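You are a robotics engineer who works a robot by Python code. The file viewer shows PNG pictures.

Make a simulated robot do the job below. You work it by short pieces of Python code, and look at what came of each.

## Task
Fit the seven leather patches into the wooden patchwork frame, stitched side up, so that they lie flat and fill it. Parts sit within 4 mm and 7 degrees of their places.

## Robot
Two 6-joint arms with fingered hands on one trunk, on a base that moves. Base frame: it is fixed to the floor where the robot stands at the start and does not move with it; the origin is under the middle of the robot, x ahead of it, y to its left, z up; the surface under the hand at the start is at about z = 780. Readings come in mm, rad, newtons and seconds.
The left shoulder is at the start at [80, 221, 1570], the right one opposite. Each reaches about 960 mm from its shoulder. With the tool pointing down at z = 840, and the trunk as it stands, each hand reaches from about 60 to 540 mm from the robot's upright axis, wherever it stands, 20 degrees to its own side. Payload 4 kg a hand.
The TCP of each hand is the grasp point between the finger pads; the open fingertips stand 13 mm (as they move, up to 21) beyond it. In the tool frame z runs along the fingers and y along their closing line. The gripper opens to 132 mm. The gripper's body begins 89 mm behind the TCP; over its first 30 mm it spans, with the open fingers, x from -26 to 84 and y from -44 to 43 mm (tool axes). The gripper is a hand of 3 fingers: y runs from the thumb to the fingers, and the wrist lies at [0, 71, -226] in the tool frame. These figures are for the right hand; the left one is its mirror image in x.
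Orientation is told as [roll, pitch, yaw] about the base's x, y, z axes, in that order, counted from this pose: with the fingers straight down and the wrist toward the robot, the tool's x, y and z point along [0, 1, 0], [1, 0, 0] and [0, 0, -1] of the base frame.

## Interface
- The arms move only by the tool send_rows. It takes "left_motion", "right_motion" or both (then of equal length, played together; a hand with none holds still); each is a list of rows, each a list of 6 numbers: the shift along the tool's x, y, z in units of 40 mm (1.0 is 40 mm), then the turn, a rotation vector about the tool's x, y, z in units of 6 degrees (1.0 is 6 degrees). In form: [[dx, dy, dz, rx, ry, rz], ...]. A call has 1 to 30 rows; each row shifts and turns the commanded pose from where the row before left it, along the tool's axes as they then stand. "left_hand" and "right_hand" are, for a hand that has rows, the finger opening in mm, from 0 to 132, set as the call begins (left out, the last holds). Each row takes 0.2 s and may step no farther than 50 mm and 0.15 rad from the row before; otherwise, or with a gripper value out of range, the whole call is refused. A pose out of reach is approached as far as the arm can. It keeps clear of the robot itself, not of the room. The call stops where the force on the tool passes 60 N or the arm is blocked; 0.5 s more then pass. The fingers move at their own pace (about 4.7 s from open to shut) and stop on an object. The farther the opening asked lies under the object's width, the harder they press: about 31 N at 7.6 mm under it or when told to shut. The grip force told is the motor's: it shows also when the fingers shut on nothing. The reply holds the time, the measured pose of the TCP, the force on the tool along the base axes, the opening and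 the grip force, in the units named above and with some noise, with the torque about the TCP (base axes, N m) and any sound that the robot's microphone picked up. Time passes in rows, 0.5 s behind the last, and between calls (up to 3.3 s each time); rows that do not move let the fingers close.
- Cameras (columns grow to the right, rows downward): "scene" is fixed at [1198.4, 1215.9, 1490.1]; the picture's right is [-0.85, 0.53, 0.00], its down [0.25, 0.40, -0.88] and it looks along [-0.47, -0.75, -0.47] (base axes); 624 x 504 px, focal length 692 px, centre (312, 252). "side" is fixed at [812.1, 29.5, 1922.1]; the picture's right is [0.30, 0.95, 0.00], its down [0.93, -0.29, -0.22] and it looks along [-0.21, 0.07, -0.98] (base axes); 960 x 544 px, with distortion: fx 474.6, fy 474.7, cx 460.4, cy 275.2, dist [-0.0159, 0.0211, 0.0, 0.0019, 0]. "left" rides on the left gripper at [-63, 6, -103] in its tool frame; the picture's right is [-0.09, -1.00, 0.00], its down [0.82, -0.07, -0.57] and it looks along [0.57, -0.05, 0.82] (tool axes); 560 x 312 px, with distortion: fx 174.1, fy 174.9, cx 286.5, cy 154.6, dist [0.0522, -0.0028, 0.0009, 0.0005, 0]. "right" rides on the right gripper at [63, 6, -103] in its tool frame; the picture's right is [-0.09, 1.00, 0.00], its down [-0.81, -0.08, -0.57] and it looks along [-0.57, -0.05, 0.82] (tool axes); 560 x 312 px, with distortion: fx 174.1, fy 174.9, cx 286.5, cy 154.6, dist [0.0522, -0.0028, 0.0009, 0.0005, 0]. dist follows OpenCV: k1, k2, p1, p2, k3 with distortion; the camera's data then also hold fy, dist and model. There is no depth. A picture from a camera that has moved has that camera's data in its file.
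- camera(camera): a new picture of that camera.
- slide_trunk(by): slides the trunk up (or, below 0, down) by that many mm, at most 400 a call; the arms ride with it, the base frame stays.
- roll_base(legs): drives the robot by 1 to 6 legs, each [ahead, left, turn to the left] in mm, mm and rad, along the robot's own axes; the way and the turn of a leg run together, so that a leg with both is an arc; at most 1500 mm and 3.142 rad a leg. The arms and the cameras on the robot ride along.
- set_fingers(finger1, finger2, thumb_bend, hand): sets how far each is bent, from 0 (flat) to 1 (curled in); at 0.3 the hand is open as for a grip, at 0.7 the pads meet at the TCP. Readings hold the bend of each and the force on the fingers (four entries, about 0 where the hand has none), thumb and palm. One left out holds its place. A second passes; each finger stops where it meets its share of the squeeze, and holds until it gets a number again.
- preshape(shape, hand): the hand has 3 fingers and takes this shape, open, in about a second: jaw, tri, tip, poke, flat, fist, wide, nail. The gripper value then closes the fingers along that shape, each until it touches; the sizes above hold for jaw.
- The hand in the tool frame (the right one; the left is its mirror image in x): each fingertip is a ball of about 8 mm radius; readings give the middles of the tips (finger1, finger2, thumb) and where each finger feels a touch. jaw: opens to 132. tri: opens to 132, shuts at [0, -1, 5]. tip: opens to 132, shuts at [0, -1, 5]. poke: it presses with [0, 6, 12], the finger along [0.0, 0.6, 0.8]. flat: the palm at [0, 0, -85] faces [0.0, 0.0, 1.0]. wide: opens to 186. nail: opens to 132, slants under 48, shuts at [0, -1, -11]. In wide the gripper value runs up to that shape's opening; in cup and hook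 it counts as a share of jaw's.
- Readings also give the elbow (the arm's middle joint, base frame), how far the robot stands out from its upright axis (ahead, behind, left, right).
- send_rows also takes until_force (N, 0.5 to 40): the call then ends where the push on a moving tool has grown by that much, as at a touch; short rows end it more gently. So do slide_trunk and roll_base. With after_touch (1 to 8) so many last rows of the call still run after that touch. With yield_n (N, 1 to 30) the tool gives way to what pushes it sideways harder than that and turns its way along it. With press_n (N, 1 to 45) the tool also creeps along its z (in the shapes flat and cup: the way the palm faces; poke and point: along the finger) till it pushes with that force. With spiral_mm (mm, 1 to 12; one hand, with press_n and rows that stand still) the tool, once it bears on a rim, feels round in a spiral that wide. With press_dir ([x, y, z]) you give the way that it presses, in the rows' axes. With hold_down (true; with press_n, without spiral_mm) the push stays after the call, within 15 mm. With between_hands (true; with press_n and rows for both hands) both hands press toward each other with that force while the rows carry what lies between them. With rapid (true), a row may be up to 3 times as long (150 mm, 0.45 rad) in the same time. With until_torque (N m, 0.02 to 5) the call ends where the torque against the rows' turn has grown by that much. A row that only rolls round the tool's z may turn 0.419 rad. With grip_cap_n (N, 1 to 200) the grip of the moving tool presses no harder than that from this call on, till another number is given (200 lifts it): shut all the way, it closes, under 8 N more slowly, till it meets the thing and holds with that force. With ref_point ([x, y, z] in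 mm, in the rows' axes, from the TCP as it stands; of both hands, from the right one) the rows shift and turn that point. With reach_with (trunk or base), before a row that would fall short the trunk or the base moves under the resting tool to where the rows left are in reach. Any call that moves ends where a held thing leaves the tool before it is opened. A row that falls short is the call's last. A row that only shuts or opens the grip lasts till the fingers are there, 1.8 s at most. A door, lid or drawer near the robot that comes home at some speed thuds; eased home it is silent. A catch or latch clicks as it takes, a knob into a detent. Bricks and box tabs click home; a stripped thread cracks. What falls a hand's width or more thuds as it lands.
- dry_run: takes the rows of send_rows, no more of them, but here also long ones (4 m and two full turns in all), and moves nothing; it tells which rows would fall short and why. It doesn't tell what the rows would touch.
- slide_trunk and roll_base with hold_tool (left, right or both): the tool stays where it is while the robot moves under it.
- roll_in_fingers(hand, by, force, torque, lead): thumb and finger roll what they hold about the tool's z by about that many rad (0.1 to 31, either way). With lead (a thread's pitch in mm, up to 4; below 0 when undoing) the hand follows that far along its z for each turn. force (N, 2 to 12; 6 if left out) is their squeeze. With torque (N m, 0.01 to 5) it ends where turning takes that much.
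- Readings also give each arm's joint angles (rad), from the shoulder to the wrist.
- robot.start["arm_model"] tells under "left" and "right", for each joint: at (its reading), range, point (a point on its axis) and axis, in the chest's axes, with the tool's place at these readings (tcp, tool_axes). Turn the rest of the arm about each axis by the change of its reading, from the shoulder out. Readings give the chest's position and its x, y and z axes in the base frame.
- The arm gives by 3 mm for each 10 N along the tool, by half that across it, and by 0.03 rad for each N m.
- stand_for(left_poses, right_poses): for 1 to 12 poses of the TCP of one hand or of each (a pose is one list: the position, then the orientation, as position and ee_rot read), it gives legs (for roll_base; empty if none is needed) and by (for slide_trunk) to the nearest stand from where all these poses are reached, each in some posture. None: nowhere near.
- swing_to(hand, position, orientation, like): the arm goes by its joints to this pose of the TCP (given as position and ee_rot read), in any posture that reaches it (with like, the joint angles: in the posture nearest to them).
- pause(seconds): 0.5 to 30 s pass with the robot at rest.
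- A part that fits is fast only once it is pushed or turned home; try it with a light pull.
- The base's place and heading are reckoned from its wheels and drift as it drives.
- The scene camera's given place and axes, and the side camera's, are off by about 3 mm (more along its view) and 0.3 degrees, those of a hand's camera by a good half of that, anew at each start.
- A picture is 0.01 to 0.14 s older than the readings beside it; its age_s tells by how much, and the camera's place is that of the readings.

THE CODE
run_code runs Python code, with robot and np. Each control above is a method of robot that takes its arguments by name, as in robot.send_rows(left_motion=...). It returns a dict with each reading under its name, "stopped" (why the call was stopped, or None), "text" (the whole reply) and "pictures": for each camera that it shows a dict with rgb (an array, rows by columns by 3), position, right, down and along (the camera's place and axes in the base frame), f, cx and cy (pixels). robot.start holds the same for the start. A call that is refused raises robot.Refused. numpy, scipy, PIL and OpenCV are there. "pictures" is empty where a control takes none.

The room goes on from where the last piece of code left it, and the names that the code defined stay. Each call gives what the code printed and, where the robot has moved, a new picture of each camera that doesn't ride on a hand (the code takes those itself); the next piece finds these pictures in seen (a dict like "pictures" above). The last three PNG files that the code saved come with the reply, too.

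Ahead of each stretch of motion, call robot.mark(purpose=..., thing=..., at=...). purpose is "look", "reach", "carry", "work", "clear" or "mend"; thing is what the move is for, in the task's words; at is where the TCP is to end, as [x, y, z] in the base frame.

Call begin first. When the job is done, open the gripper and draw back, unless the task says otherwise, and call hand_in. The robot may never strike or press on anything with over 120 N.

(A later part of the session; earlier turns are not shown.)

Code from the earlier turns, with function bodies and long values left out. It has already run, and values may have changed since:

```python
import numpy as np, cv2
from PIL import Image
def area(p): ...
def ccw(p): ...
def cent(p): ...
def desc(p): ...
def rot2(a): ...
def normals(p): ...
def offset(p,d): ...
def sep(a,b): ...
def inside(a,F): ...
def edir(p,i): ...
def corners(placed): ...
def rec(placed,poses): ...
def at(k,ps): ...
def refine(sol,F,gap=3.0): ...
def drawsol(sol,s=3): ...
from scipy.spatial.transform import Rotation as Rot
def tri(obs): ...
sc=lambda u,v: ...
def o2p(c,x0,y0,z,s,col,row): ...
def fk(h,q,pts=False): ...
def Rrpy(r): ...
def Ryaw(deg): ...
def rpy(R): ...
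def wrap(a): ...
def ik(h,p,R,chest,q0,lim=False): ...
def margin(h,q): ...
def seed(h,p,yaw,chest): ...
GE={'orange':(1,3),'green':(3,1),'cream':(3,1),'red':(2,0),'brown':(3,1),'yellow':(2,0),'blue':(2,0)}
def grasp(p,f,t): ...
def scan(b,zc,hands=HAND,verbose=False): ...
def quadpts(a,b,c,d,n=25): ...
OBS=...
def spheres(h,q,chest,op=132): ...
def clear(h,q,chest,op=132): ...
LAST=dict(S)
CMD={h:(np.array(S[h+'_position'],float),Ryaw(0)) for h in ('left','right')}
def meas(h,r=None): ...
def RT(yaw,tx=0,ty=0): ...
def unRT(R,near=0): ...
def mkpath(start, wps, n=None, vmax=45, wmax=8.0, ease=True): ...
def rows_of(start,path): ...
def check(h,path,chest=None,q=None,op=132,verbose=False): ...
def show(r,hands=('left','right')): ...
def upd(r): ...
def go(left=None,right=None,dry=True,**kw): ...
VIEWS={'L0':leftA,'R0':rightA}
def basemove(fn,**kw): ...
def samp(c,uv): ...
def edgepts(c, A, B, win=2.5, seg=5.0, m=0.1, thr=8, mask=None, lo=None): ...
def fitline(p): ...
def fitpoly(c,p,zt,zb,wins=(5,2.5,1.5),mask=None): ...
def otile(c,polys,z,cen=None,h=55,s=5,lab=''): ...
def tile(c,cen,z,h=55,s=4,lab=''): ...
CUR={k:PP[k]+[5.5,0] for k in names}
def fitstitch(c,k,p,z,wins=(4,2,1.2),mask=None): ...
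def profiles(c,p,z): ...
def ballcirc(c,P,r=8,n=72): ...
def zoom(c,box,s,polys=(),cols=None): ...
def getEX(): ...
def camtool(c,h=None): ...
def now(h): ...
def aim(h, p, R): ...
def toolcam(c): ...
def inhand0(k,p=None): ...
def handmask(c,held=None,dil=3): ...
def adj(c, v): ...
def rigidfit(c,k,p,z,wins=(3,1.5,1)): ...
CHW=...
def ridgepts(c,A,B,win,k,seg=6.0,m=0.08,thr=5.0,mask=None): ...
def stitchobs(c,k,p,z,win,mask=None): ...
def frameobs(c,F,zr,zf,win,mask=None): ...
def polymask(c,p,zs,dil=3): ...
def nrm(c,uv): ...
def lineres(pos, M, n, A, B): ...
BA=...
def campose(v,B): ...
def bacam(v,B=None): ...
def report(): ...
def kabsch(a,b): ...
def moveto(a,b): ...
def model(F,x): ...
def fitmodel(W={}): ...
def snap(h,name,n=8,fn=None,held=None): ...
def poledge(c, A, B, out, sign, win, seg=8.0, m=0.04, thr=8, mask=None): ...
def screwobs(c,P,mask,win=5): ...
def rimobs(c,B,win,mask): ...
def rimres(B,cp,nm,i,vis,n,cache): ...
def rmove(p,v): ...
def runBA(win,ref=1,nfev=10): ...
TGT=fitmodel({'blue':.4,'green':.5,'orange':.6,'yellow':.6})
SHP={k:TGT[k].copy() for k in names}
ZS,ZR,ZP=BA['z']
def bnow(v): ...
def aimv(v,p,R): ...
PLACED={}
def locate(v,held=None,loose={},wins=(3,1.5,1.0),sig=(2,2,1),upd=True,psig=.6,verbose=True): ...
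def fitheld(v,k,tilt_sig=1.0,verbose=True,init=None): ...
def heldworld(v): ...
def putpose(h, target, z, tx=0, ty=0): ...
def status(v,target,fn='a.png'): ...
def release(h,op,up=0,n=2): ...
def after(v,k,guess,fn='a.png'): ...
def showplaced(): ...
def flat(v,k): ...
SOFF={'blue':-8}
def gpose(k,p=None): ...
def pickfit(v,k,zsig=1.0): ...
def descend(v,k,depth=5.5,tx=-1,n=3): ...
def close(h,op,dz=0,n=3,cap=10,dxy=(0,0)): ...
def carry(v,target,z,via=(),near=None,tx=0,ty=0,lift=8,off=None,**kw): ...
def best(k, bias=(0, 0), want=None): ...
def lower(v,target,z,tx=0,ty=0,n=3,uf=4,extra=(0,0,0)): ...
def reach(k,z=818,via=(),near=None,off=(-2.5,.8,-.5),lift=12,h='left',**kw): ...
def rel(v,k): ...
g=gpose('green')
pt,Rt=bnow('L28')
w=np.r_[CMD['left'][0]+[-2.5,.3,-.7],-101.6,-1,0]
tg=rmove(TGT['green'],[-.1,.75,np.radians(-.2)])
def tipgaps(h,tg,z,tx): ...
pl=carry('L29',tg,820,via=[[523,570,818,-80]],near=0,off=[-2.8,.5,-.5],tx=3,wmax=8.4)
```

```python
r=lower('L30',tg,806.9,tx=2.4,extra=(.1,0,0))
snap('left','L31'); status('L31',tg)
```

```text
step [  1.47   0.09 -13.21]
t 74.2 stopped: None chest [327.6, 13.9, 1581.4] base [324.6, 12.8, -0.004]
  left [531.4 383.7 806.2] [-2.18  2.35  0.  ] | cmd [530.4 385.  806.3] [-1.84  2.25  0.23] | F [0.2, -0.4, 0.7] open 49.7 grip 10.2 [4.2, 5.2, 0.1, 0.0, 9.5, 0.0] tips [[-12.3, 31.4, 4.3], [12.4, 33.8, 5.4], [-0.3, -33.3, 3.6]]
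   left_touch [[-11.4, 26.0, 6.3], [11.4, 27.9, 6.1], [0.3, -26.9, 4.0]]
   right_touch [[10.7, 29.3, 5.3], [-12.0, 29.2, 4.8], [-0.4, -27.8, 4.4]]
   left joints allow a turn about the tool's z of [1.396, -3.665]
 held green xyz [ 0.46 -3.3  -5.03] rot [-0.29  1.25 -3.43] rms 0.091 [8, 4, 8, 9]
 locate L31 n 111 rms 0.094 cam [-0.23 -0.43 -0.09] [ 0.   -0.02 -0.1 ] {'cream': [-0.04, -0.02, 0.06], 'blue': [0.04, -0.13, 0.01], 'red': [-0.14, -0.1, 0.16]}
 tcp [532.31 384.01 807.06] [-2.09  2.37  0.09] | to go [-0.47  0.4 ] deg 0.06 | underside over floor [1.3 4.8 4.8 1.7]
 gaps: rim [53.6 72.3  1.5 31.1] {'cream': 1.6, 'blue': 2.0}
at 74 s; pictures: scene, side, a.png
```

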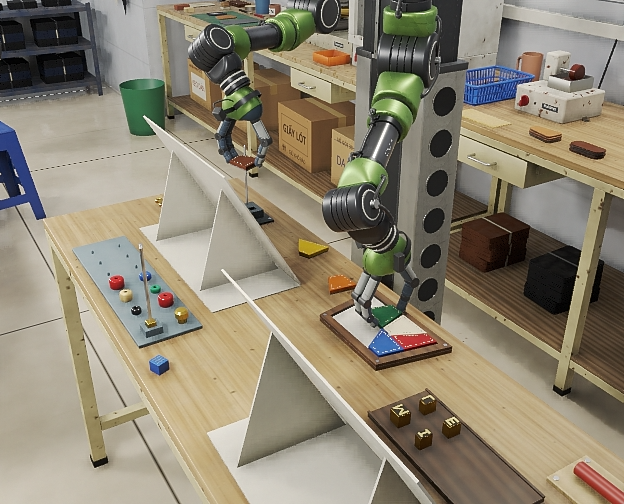

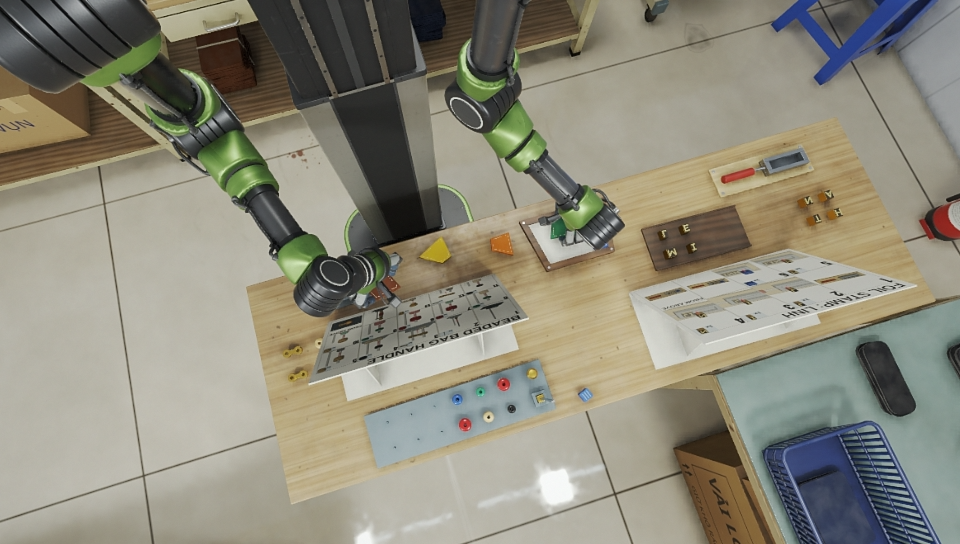

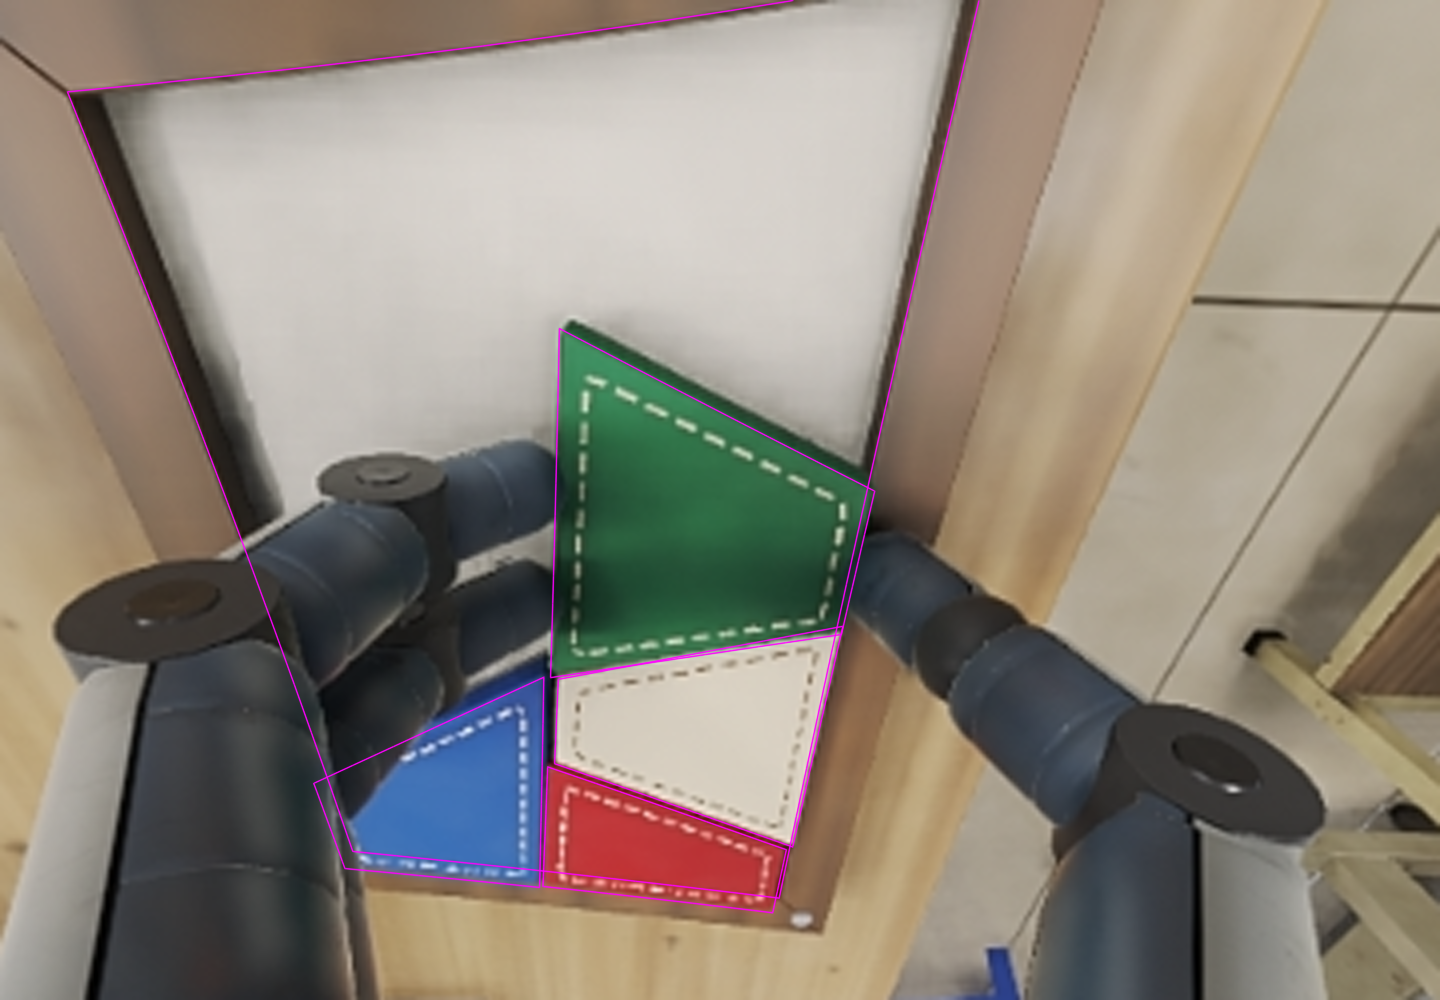

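```python
robot.mark(purpose='clear',thing='green leather patch',at=[532,384,807])
r=release('left',63)
snap('left','L32'); after('L32','green',tg)
sp=spheres('right',np.array(LAST['right_joint angles']),np.array(LAST['chest position']),60)
dirs=Rot.random(60,random_state=0).apply([1,0,0]); pr_,Rr_=meas('right')
OBS['righthand']=np.vstack([c+dirs*r for c,r in sp]+[pr_+[0,0,-10]+dirs*[45,45,8]])
pl=reach('yellow',via=[[520,250,835,-95]],off=(-1.5,1,-.5))
check('left',pl,op=63,verbose=True)
```

```text
t 75.6 stopped: None chest [327.5, 13.8, 1581.4] base [324.6, 12.8, -0.004]
  left [531.3 383.6 806.3] [-2.18  2.35  0.  ] | cmd [530.4 385.  806.3] [-1.84  2.25  0.23] | F [0.0, -0.9, 0.9] open 62.2 grip 0.2 [0.0, 0.0, 0.1, 0.0, 0.0, 0.1] tips [[-12.5, 39.2, 4.5], [11.9, 39.2, 4.4], [-0.6, -40.0, 4.2]]
   left_mean force [0.1, -0.1, 0.02]
   right_mean force [0.09, 0.04, -0.16]
   right_touch [[11.0, 29.6, 5.1], [-12.4, 29.5, 5.6], [0.4, -28.0, 4.2]]
   left joints allow a turn about the tool's z of [1.396, -3.665]
 locate L32 n 141 rms 0.093 cam [-0.27 -0.59 -0.09] [-0.01 -0.03 -0.1 ] {'cream': [-0.0, -0.03, -0.03], 'blue': [-0.02, -0.14, 0.01], 'red': [0.02, 0.02, 0.0], 'green': [0.14, -0.18, -0.1]}
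   cream off [-0.36  0.26] deg -0.39 rim [0.6] {'blue': 2.7, 'red': 1.7, 'green': 1.3}
   blue off [0.87 0.11] deg 0.1 rim [0.3, 0.8] {'cream': 2.7, 'red': 0.8, 'green': 2.3}
   red off [ 1.36 -0.25] deg -0.38 rim [0.9, 2.5] {'cream': 1.7, 'blue': 0.8}
   green off [0.04 0.57] deg -0.3 rim [1.1] {'cream': 1.3, 'blue': 2.3}
   flat? green dz -0.00 tilt [-0.  -0.3] corners [ 0.1 -0.1 -0.1  0.1] [8, 4, 8, 9]
left n 21 margin (0.23, 5, 0) clear (48, 'sign1', 19) err 0.2 dq 0.17 q [-1.39 -0.37  0.    1.52 -0.67 -1.42 -1.09]
left n 1 margin (0.49, 0, 0) clear (37, 'sign1', 0) err 0.0 dq 0.10 q [-1.38 -0.33  0.    1.42 -0.68 -1.36 -1.05]
every row is in reach
0 [530. 385. 818.] [ 0.63 -0.23  0.    1.4  -0.44 -1.78 -0.61] (152, 'sign1') 0.0
1 [530. 383. 820.] [ 0.6  -0.24  0.    1.42 -0.46 -1.76 -0.66] (150, 'sign1') 0.0
2 [530. 377. 823.] [ 0.55 -0.28  0.    1.46 -0.51 -1.72 -0.74] (139, 'sign1') 0.0
3 [530. 370. 826.] [ 0.5  -0.31  0.    1.5  -0.55 -1.68 -0.81] (129, 'sign1') 0.0
4 [529. 360. 829.] [ 0.44 -0.35  0.    1.53 -0.58 -1.63 -0.87] (119, 'sign1') 0.0
5 [528. 350. 830.] [ 0.37 -0.39  0.    1.56 -0.6  -1.59 -0.93] (112, 'sign1') 0.0
6 [527. 338. 832.] [ 0.29 -0.42  0.    1.59 -0.62 -1.55 -0.97] (108, 'sign1') 0.0
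7 [526. 325. 833.] [ 0.2  -0.46  0.    1.62 -0.64 -1.51 -1.  ] (106, 'sign1') 0.0
8 [525. 311. 834.] [ 0.09 -0.49  0.    1.64 -0.65 -1.48 -1.02] (98, 'sign1') 0.0
9 [524. 296. 834.] [-0.03 -0.52  0.    1.65 -0.65 -1.46 -1.03] (85, 'sign1') 0.0
10 [523. 280. 835.] [-0.17 -0.54  0.    1.67 -0.65 -1.44 -1.03] (76, 'sign1') 0.0
11 [521. 264. 835.] [-0.32 -0.56  0.    1.68 -0.65 -1.44 -1.02] (70, 'sign1') 0.0
12 [520. 248. 835.] [-0.47 -0.57  0.    1.68 -0.65 -1.44 -1.01] (70, 'sign1') 0.0
13 [518. 229. 834.] [-0.64 -0.57  0.    1.68 -0.64 -1.45 -0.99] (73, 'sign1') 0.0
14 [516. 208. 833.] [-0.81 -0.56  0.    1.67 -0.63 -1.47 -0.97] (80, 'sign1') 0.0
15 [514. 184. 831.] [-0.98 -0.54  0.    1.65 -0.62 -1.48 -0.95] (66, 'sign1') 0.0
16 [511. 158. 828.] [-1.12 -0.5   0.    1.63 -0.62 -1.49 -0.96] (56, 'sign1') 0.0
17 [509. 131. 825.] [-1.23 -0.47  0.    1.6  -0.63 -1.48 -0.99] (53, 'sign1') 0.0
18 [506. 102. 821.] [-1.32 -0.42  0.    1.56 -0.65 -1.45 -1.03] (51, 'sign1') 0.0
19 [504.  81. 819.] [-1.37 -0.39  0.    1.53 -0.66 -1.43 -1.07] (49, 'sign1') 0.0
20 [503.  72. 818.] [-1.39 -0.37  0.    1.52 -0.67 -1.42 -1.09] (49, 'sign1') 0.2
left n 21 margin (0.23, 5, 0) clear (49, 'sign1', 19) err 0.2 dq 0.17 q [-1.39 -0.37  0.    1.52 -0.67 -1.42 -1.09]
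at 76 s; pictures: scene, side, a.png
```

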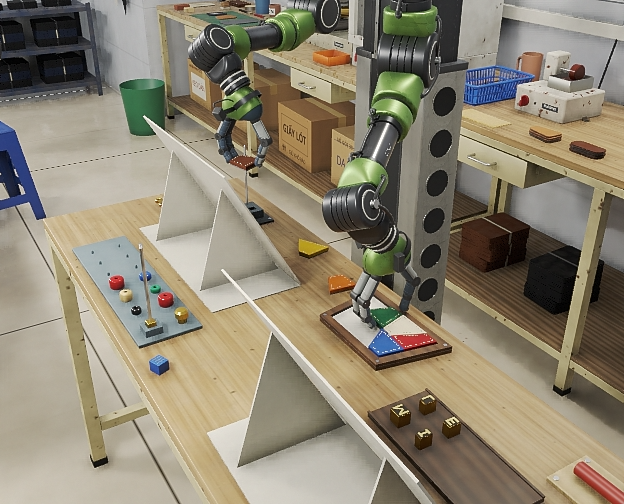

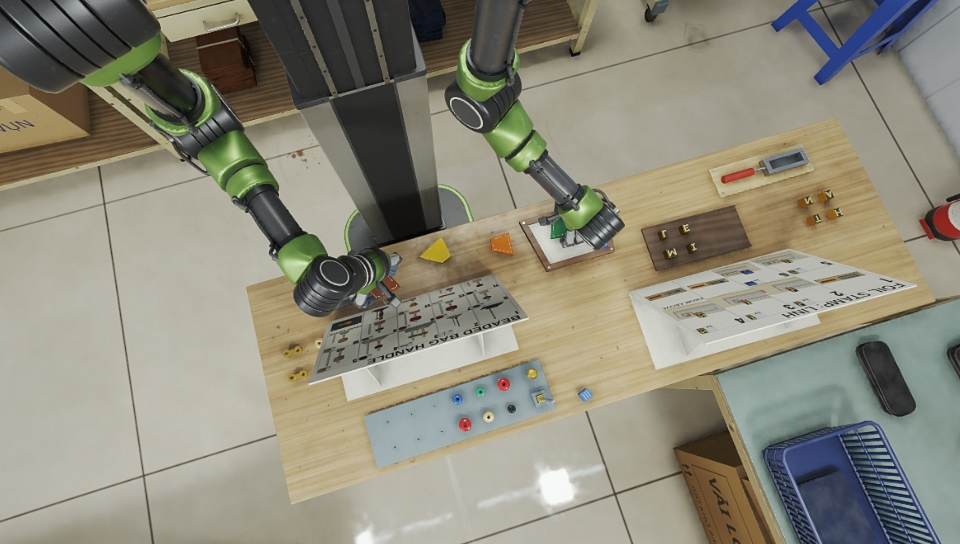

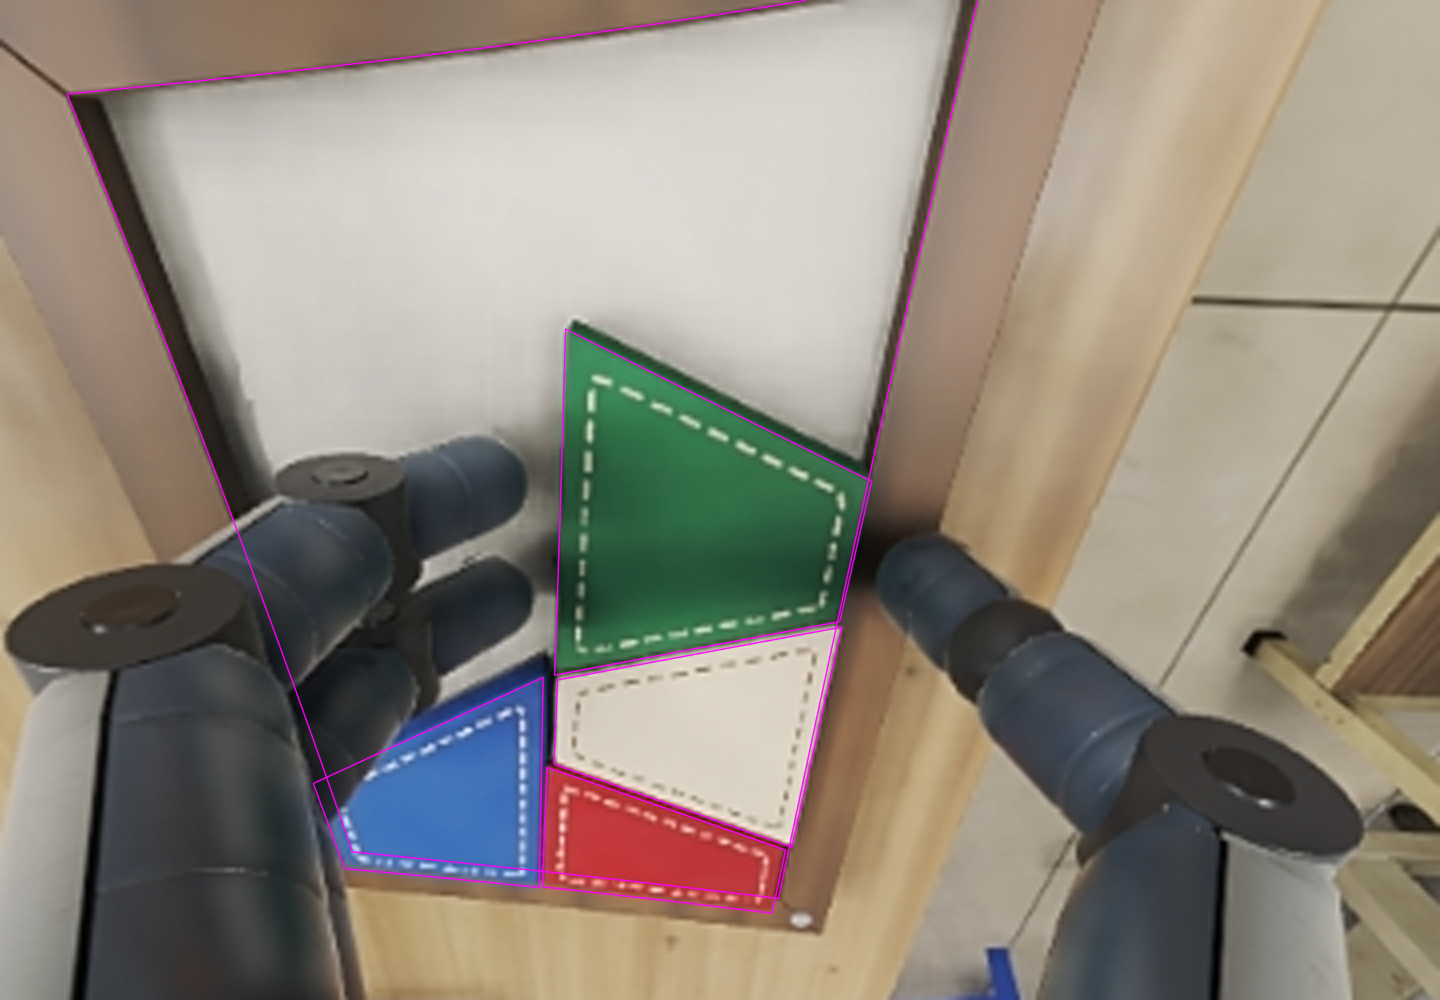

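```python
r=go(left=pl)
snap('left','L33',fn='a.png')
c=bacam('L33'); p=rigidfit(c,'yellow',CUR['yellow'],ZS); print(desc(fitstitch(c,'yellow',p,ZS,wins=(1.5,1)))); print(desc(SHP['yellow'])); print(grasp(p,*GE['yellow']))
SOFF['yellow']=-1.5
if r['stopped'] is None:
    r=descend('L33','yellow',6.5)
    snap('left','L34',fn='b.png'); rel('L34','yellow')
```

```text
t 80.3 stopped: None chest [327.3, 13.4, 1581.4] base [324.6, 12.8, -0.004]
  left [502.3  71.9 817.6] [-153.44    0.11   -0.17] | cmd [503.   71.9 817.5] [-153.38    0.      0.  ] | F [0.3, 0.8, -0.3] open 62.2 grip 0.0 [0.0, 0.1, 0.0, 0.0, 0.1, 0.0] tips [[-12.5, 39.2, 4.5], [11.9, 39.2, 4.4], [-0.6, -40.0, 4.2]]
   right_touch [[10.4, 29.4, 5.2], [-12.8, 28.5, 4.8], [-0.4, -27.5, 3.9]]
   left joints allow a turn about the tool's z of [1.222, -1.047]
<127.0> 28.1 <102.6> 56.9 <72.3> 77.5 <58.1> 60.9  area 2781 dirs [ 111.6 -171.1  -63.3   58.6]
<126.1> 28.1 <103.3> 56.4 <72.2> 77.0 <58.4> 60.5  area 2757 dirs [ -95.2  -18.5   89.3 -149.1]
(array([503.20143599,  70.45434004]), np.float64(-153.19718813960523), np.float64(52.327965309710066), (np.float64(17.945316584030877), np.float64(10.09236661150237), np.float64(0.0)))
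 pickfit yellow [502.4  72. ] -153.3 z 791.65 rms 0.15 [3, 7, 9, 7] tcp [503.3  70.1 817.4]
t 82.2 stopped: None chest [327.3, 13.5, 1581.4] base [324.6, 12.8, -0.004]
  left [501.9  73.5 797.9] [-153.49   -0.92    0.34] | cmd [502.1  73.8 798.3] [-153.14   -1.2     0.3 ] | F [0.7, -0.5, 0.8] open 62.2 grip 0.0 [0.1, 0.0, 0.0, 0.1, 0.1, 0.1] tips [[-12.5, 39.2, 4.5], [11.9, 39.2, 4.4], [-0.6, -40.0, 4.2]]
   right_touch [[11.1, 28.9, 4.8], [-12.9, 28.6, 4.8], [0.9, -27.9, 4.2]]
   left joints allow a turn about the tool's z of [1.222, -1.047]
 pickfit yellow [502.7  71.7] -153.3 z 791.14 rms 0.162 [3, 7, 9, 7] tcp [502.1  73.5 798.7]
patch grasp point in tool [1.85 0.17 7.55]
at 82 s; pictures: scene, side, a.png, b.png
```

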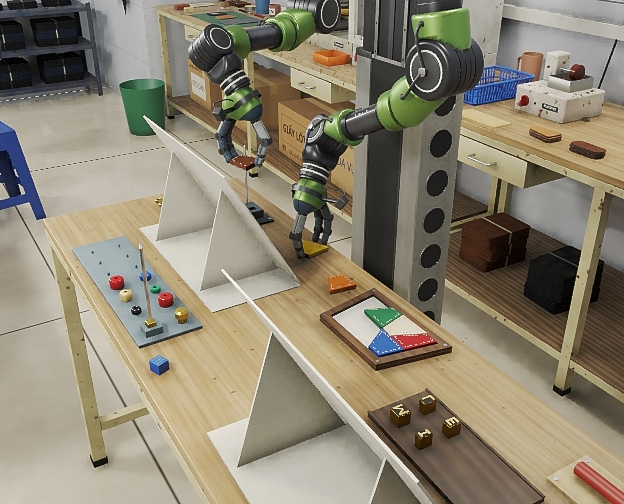

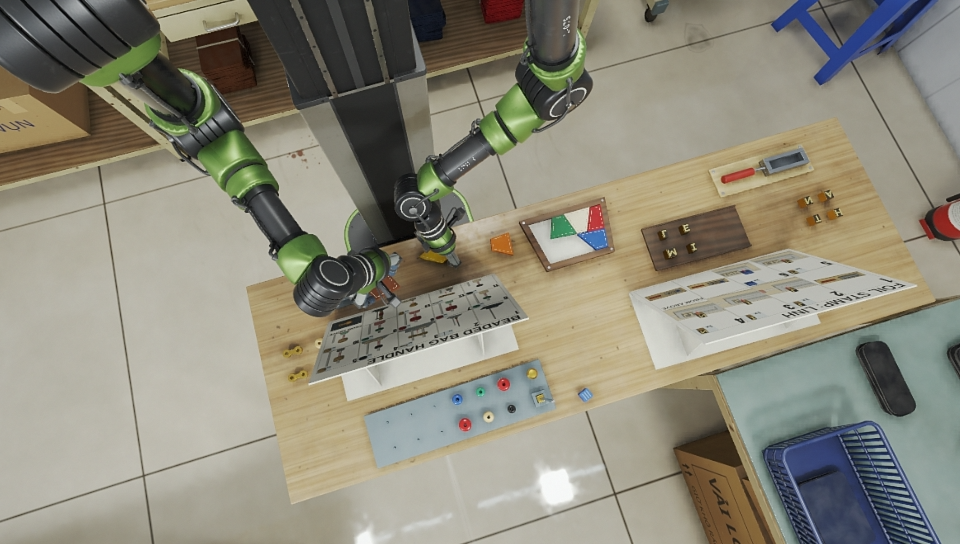

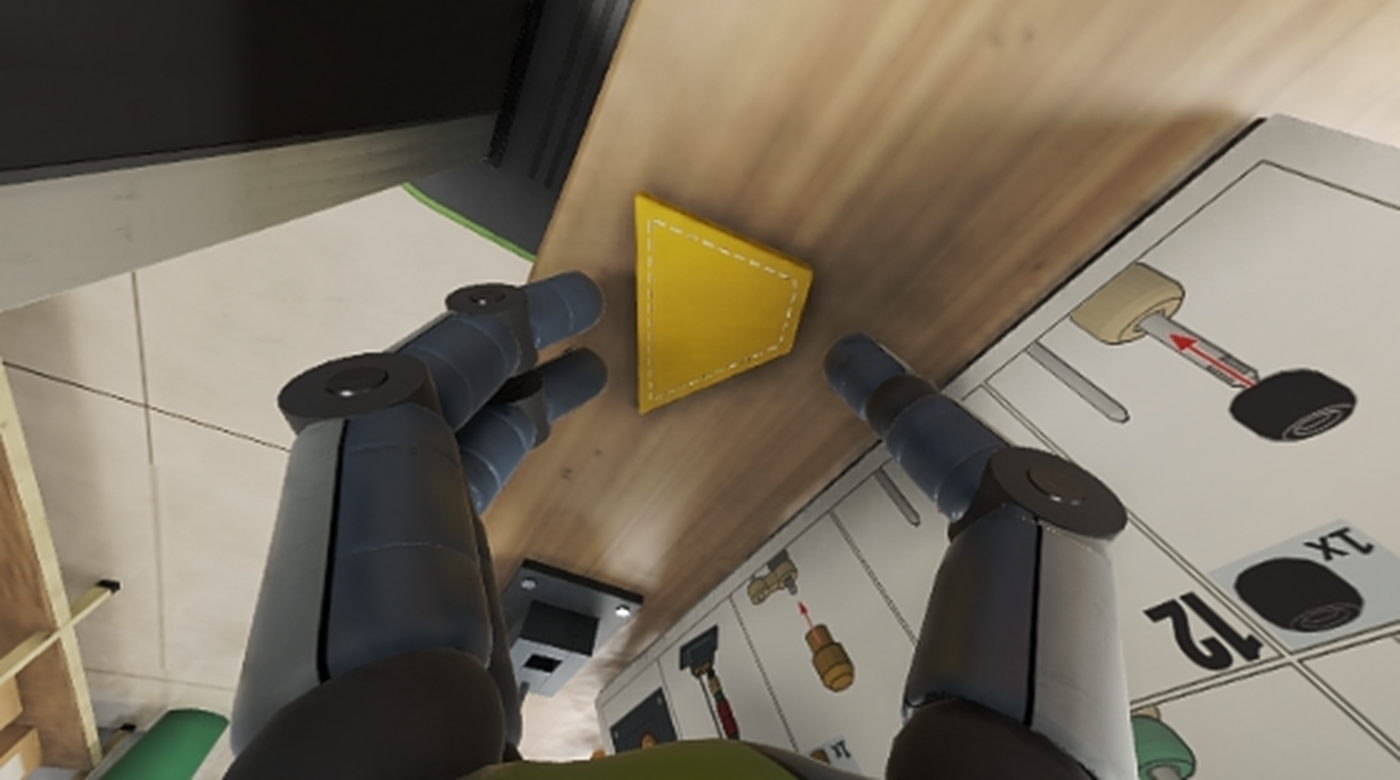

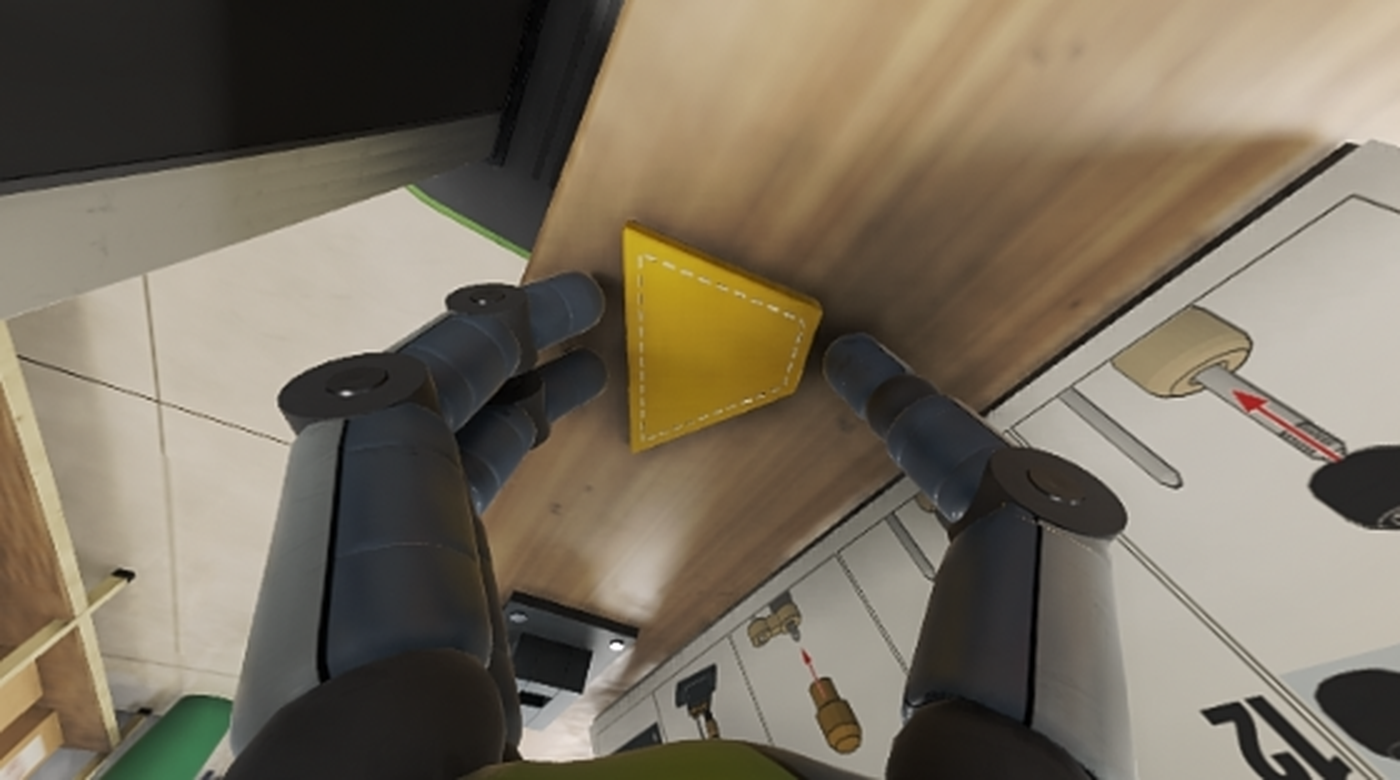

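```python
r=close('left',40,-1.3)
CHW['yellow']=(.1,.4,.5)
snap('left','L35'); H=fitheld('L35','yellow',init=np.array([0,3,-6.3,0,0,0.]))
tg=rmove(TGT['yellow'],[.3,.2,0]); print(inside(tg,BA['F']).round(1),{k:round(sep(tg,q),1) for k,q in PLACED.items()})
tipgaps('left',tg,811,4)
pl=carry('L35',tg,821,via=[[515,130,817,-140],[550,280,822,-70,1]],near=0,off=[-2,.7,-.7],tx=3.5,wmax=8.4)
ff=LAST['left_finger forces']
if min(ff[0],ff[1],ff[4])>2.5 and -7.3<H['x'][2]:
    r=go(left=pl)
    snap('left','L36'); status('L36',tg)
```

```text
t 83.4 stopped: None chest [327.4, 13.5, 1581.4] base [324.6, 12.8, -0.004]
  left [502.5  73.6 797.3] [-153.49   -0.92    0.34] | cmd [502.1  73.8 797. ] [-153.14   -1.2     0.3 ] | F [1.1, -0.4, 1.0] open 48.9 grip 10.3 [3.8, 3.7, 0.0, 0.0, 8.0, 0.1] tips [[-11.7, 33.2, 5.2], [12.3, 32.2, 5.0], [0.0, -32.1, 3.8]]
   left_mean force [0.23, -0.14, 0.27]
   left_touch [[-12.2, 27.5, 5.4], [11.5, 27.3, 6.7], [0.2, -26.1, 3.8]]
   right_mean force [-0.15, 0.01, -0.08]
   right_touch [[11.1, 29.3, 4.6], [-11.6, 29.1, 5.2], [-0.6, -27.8, 4.0]]
   left joints allow a turn about the tool's z of [1.222, -1.047]
 held yellow xyz [ 1.05  3.39 -6.45] rot [-0.2   1.04  0.42] rms 0.132 [4, 8, 11, 9]
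[ 0.8 32.4 56.3 40.2] {'cream': np.float64(3.0), 'blue': np.float64(1.0), 'red': np.float64(22.8), 'green': np.float64(1.6)}
 tip [620.6 384.6 803.5] rim -5.7 {}
 tip [620.1 408.6 803.8] rim -4.9 {}
 tip [555.8 397.6 809.4] rim 51.6 {'cream': 13.6, 'blue': 8.7, 'green': -4.1}
left n 21 margin (0.17, 5, 20) clear (42, 'sign1', 8) err 0.1 dq 0.13 q [ 0.55 -0.07  0.    1.25 -0.4  -1.84 -0.55]
t 88.1 stopped: None chest [327.9, 14.0, 1581.4] base [324.6, 12.8, -0.004]
  left [585.7 397.1 820.7] [-1.27  3.61  0.17] | cmd [586.  397.6 820.3] [-1.17  3.5  -0.  ] | F [0.4, 0.3, -0.2] open 48.7 grip 10.1 [4.8, 4.7, 0.0, 0.0, 9.1, 0.0] tips [[-11.7, 33.2, 5.2], [12.3, 32.2, 5.0], [0.7, -33.1, 4.2]]
   left_touch [[-11.7, 27.2, 5.4], [10.8, 26.7, 6.1], [-0.5, -25.9, 5.9]]
   right_touch [[10.3, 29.5, 5.0], [-12.2, 28.7, 4.7], [-0.4, -28.3, 3.9]]
   left joints allow a turn about the tool's z of [2.269, -3.665]
 held yellow xyz [ 0.87  3.25 -6.76] rot [-0.18  0.27  0.41] rms 0.109 [4, 8, 11, 9]
 locate L36 n 103 rms 0.069 cam [-0.26  0.61 -0.03] [-0.    0.09 -0.06] {'cream': [-0.1, 0.13, 0.09], 'blue': [-0.05, 0.16, -0.1], 'red': [-0.0, 0.05, -0.02], 'green': [-0.12, 0.11, 0.2]}
 tcp [586.64 398.05 820.66] [-1.26  3.69 -0.01] | to go [ 1.45 -0.99] deg 0.11 | underside over floor [16.7 16.9 13.3 13.1]
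 gaps: rim [ 2.3 31.8 54.8 41.4] {'cream': 1.6, 'blue': -0.3, 'green': 0.4}
at 88 s; pictures: scene, side, a.png
```

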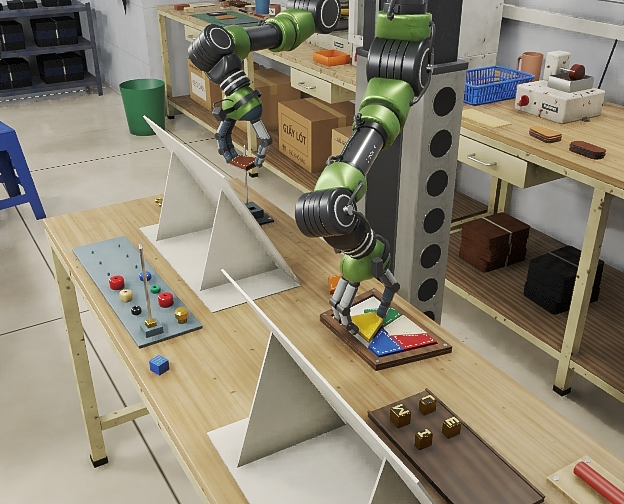

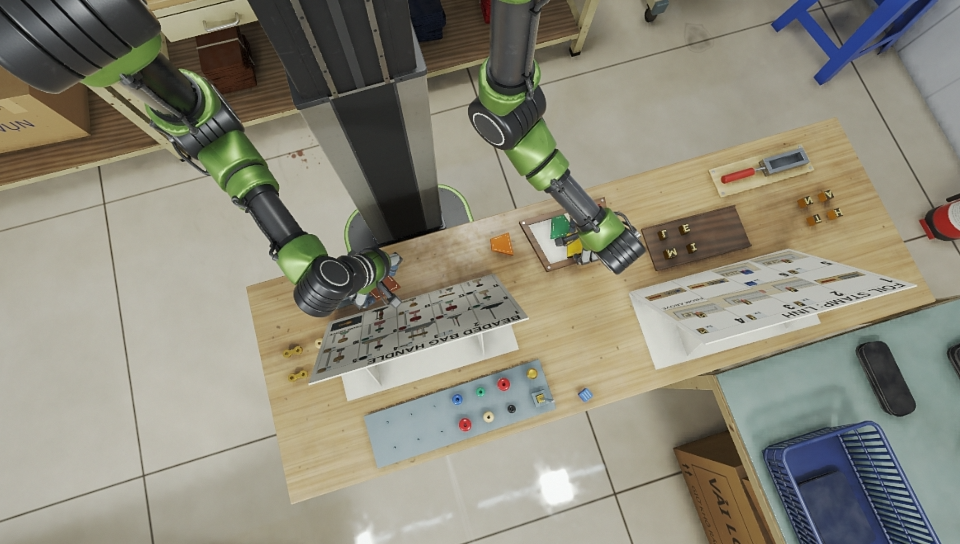

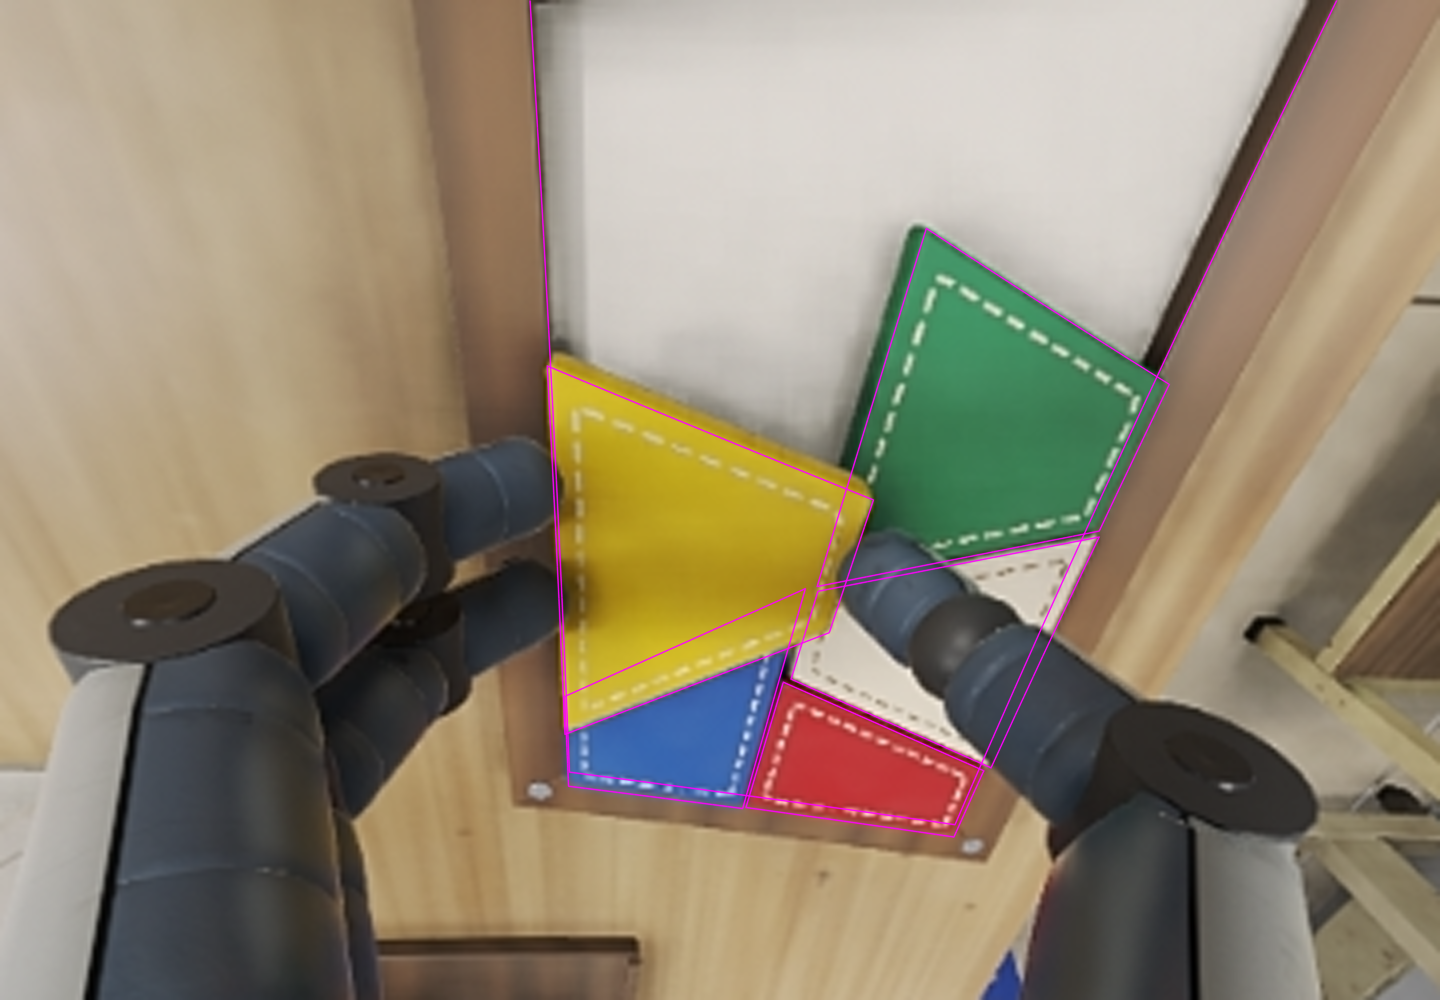

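```python
tg=rmove(TGT['yellow'],[.15,.1,0])
r=lower('L36',tg,811.0,tx=3.4)
snap('left','L37'); status('L37',tg)
```

```text
step [ 1.25 -1.09 -9.66]
t 89.2 stopped: None chest [327.8, 13.8, 1581.4] base [324.6, 12.8, -0.004]
  left [588.7 396.9 810.5] [-1.26  3.27 -0.11] | cmd [587.2 396.5 810.6] [-1.06  3.21  0.01] | F [0.0, -0.4, 1.3] open 48.7 grip 10.2 [4.6, 4.7, 0.0, 0.1, 10.3, 0.0] tips [[-11.7, 33.2, 5.2], [12.3, 32.2, 5.0], [0.7, -33.1, 4.2]]
   left_touch [[-11.9, 26.6, 6.6], [11.1, 27.6, 5.9], [0.3, -27.0, 6.5]]
   right_touch [[11.2, 29.1, 4.8], [-12.3, 29.1, 5.1], [0.3, -27.3, 4.0]]
   left joints allow a turn about the tool's z of [2.269, -3.665]
 held yellow xyz [ 0.85  3.27 -6.77] rot [-0.1   0.07  0.37] rms 0.092 [4, 8, 11, 9]
 locate L37 n 118 rms 0.074 cam [-1.15  1.21 -0.43] [0.09 0.04 0.03] {'cream': [0.09, -0.01, -0.16], 'blue': [0.05, 0.04, 0.03], 'red': [0.01, -0.02, 0.11], 'green': [0.19, 0.14, 0.01]}
 tcp [588.88 396.63 811.59] [-1.23  3.36 -0.3 ] | to go [-1.03  0.37] deg 0.11 | underside over floor [7.3 7.7 4.6 4.1]
 gaps: rim [-0.1 32.8 57.2 39.5] {'cream': 3.9, 'blue': 2.1, 'green': 2.6}
at 89 s; pictures: scene, side, a.png
```

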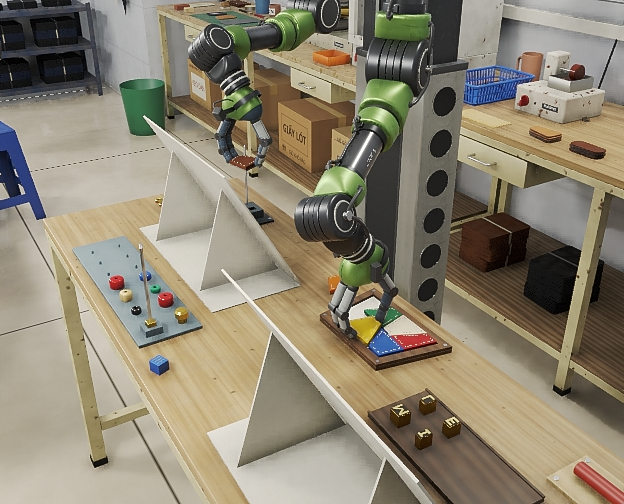

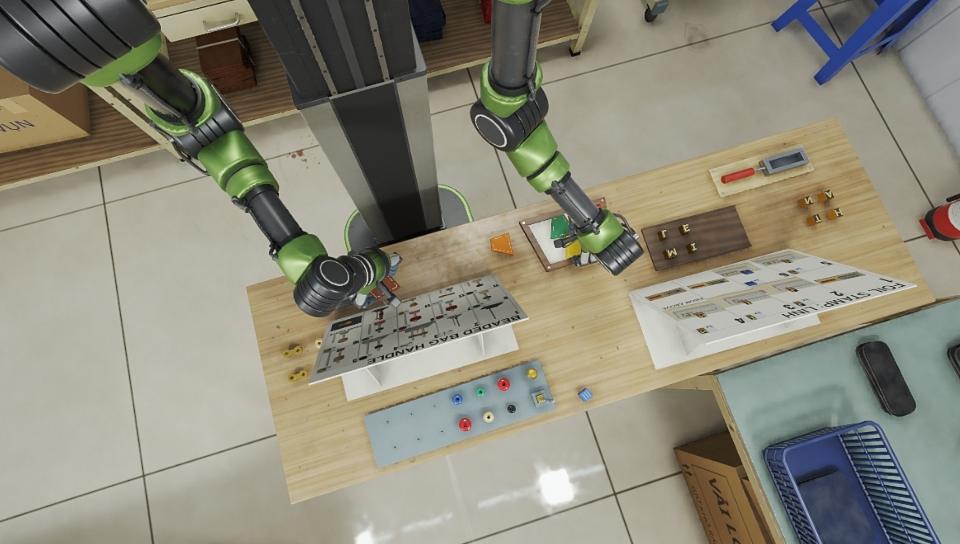

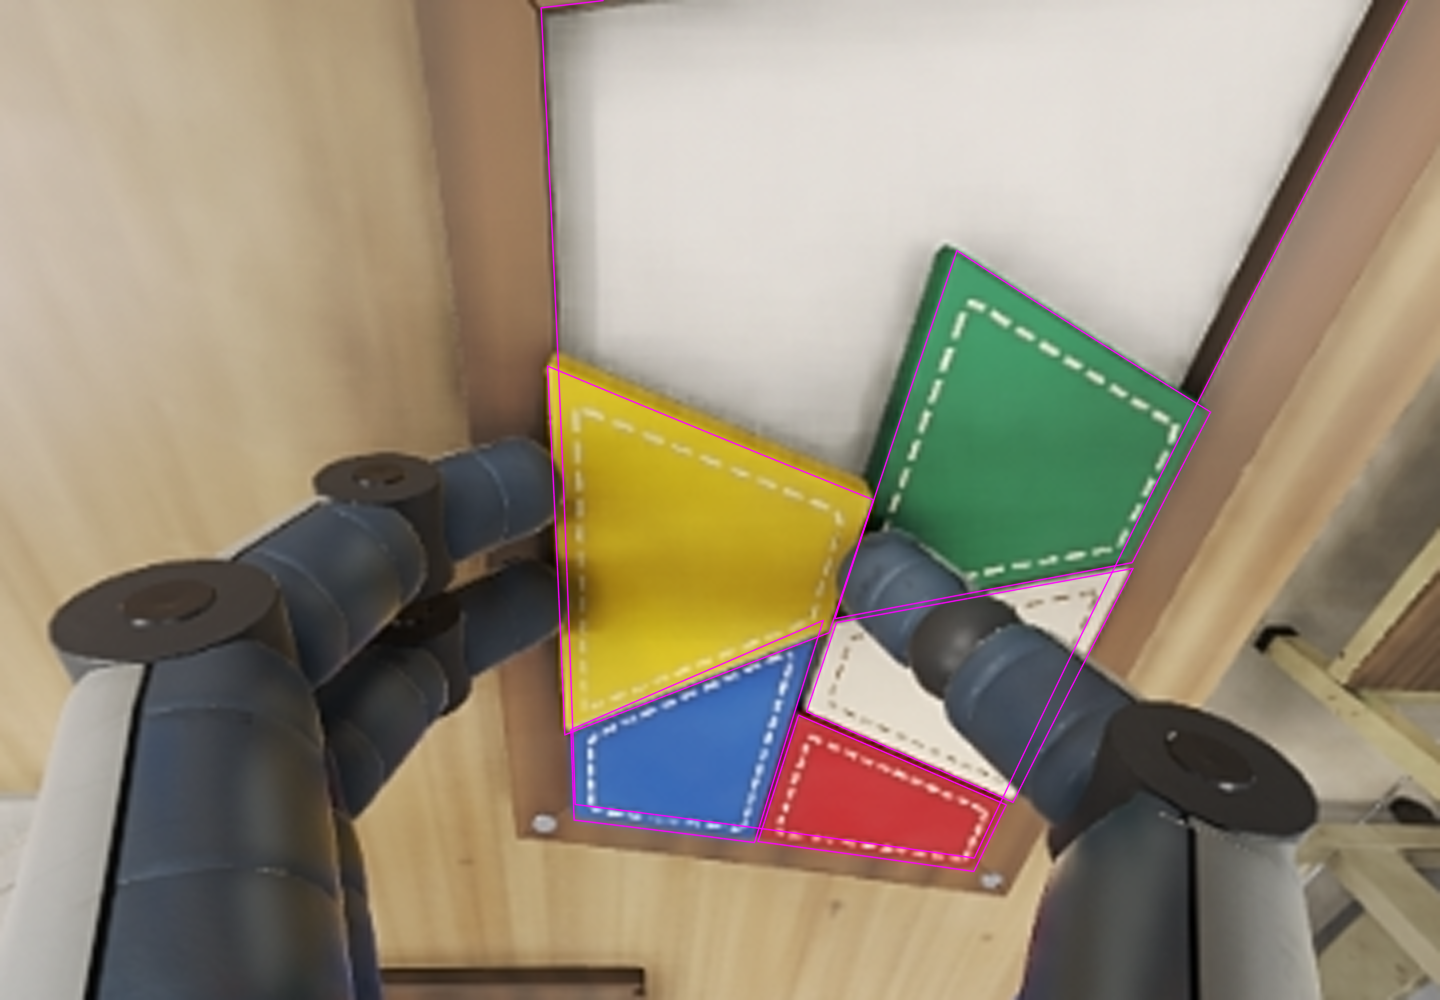

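```python
p,R=CMD['left']; r=go(left=[(p+[-.9,.5,0],R)])
snap('left','L38'); status('L38',tg,fn=None)
top,bot=heldworld('L38'); mid=(top*.25+bot*.75)[:,:2]
if inside(mid,BA['F']).min()>.35 and sep(mid,PLACED['green'])>.7 and sep(mid,PLACED['blue'])>.3:
    robot.mark(purpose='clear',thing='yellow leather patch',at=[588,397,811])
    r=release('left',59)
    snap('left','L39'); after('L39','yellow',tg)
```

```text
t 89.6 stopped: None chest [327.8, 13.8, 1581.4] base [324.6, 12.8, -0.004]
  left [588.4 396.9 810.5] [-1.26  3.27 -0.11] | cmd [586.3 397.  810.6] [-1.06  3.21  0.01] | F [0.8, -0.3, 1.0] open 48.7 grip 9.8 [4.9, 4.8, 0.1, 0.1, 10.8, 0.1] tips [[-11.7, 33.2, 5.2], [12.3, 32.2, 5.0], [-0.3, -31.5, 4.0]]
   left_touch [[-11.8, 26.4, 6.4], [11.2, 27.1, 6.2], [0.3, -27.9, 7.6]]
   right_touch [[11.4, 29.4, 5.0], [-11.4, 28.9, 5.5], [0.3, -27.9, 3.4]]
   left joints allow a turn about the tool's z of [2.269, -3.665]
 held yellow xyz [ 0.87  3.21 -6.66] rot [-0.29  0.18  0.37] rms 0.112 [4, 8, 11, 9]
 locate L38 n 115 rms 0.09 cam [-1.07  1.19 -0.36] [0.08 0.01 0.02] {'cream': [0.02, 0.01, 0.05], 'blue': [-0.07, 0.03, 0.07], 'red': [0.0, 0.02, 0.03], 'green': [-0.17, 0.05, -0.03]}
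 tcp [588.54 396.69 811.54] [-1.25  3.35 -0.29] | to go [-0.7  0.4] deg 0.13 | underside over floor [7.4 7.8 4.7 3.9]
 gaps: rim [ 0.2 32.9 56.8 39.6] {'cream': 3.8, 'blue': 2.0, 'green': 2.5}
at 90 s; pictures: scene, side
```

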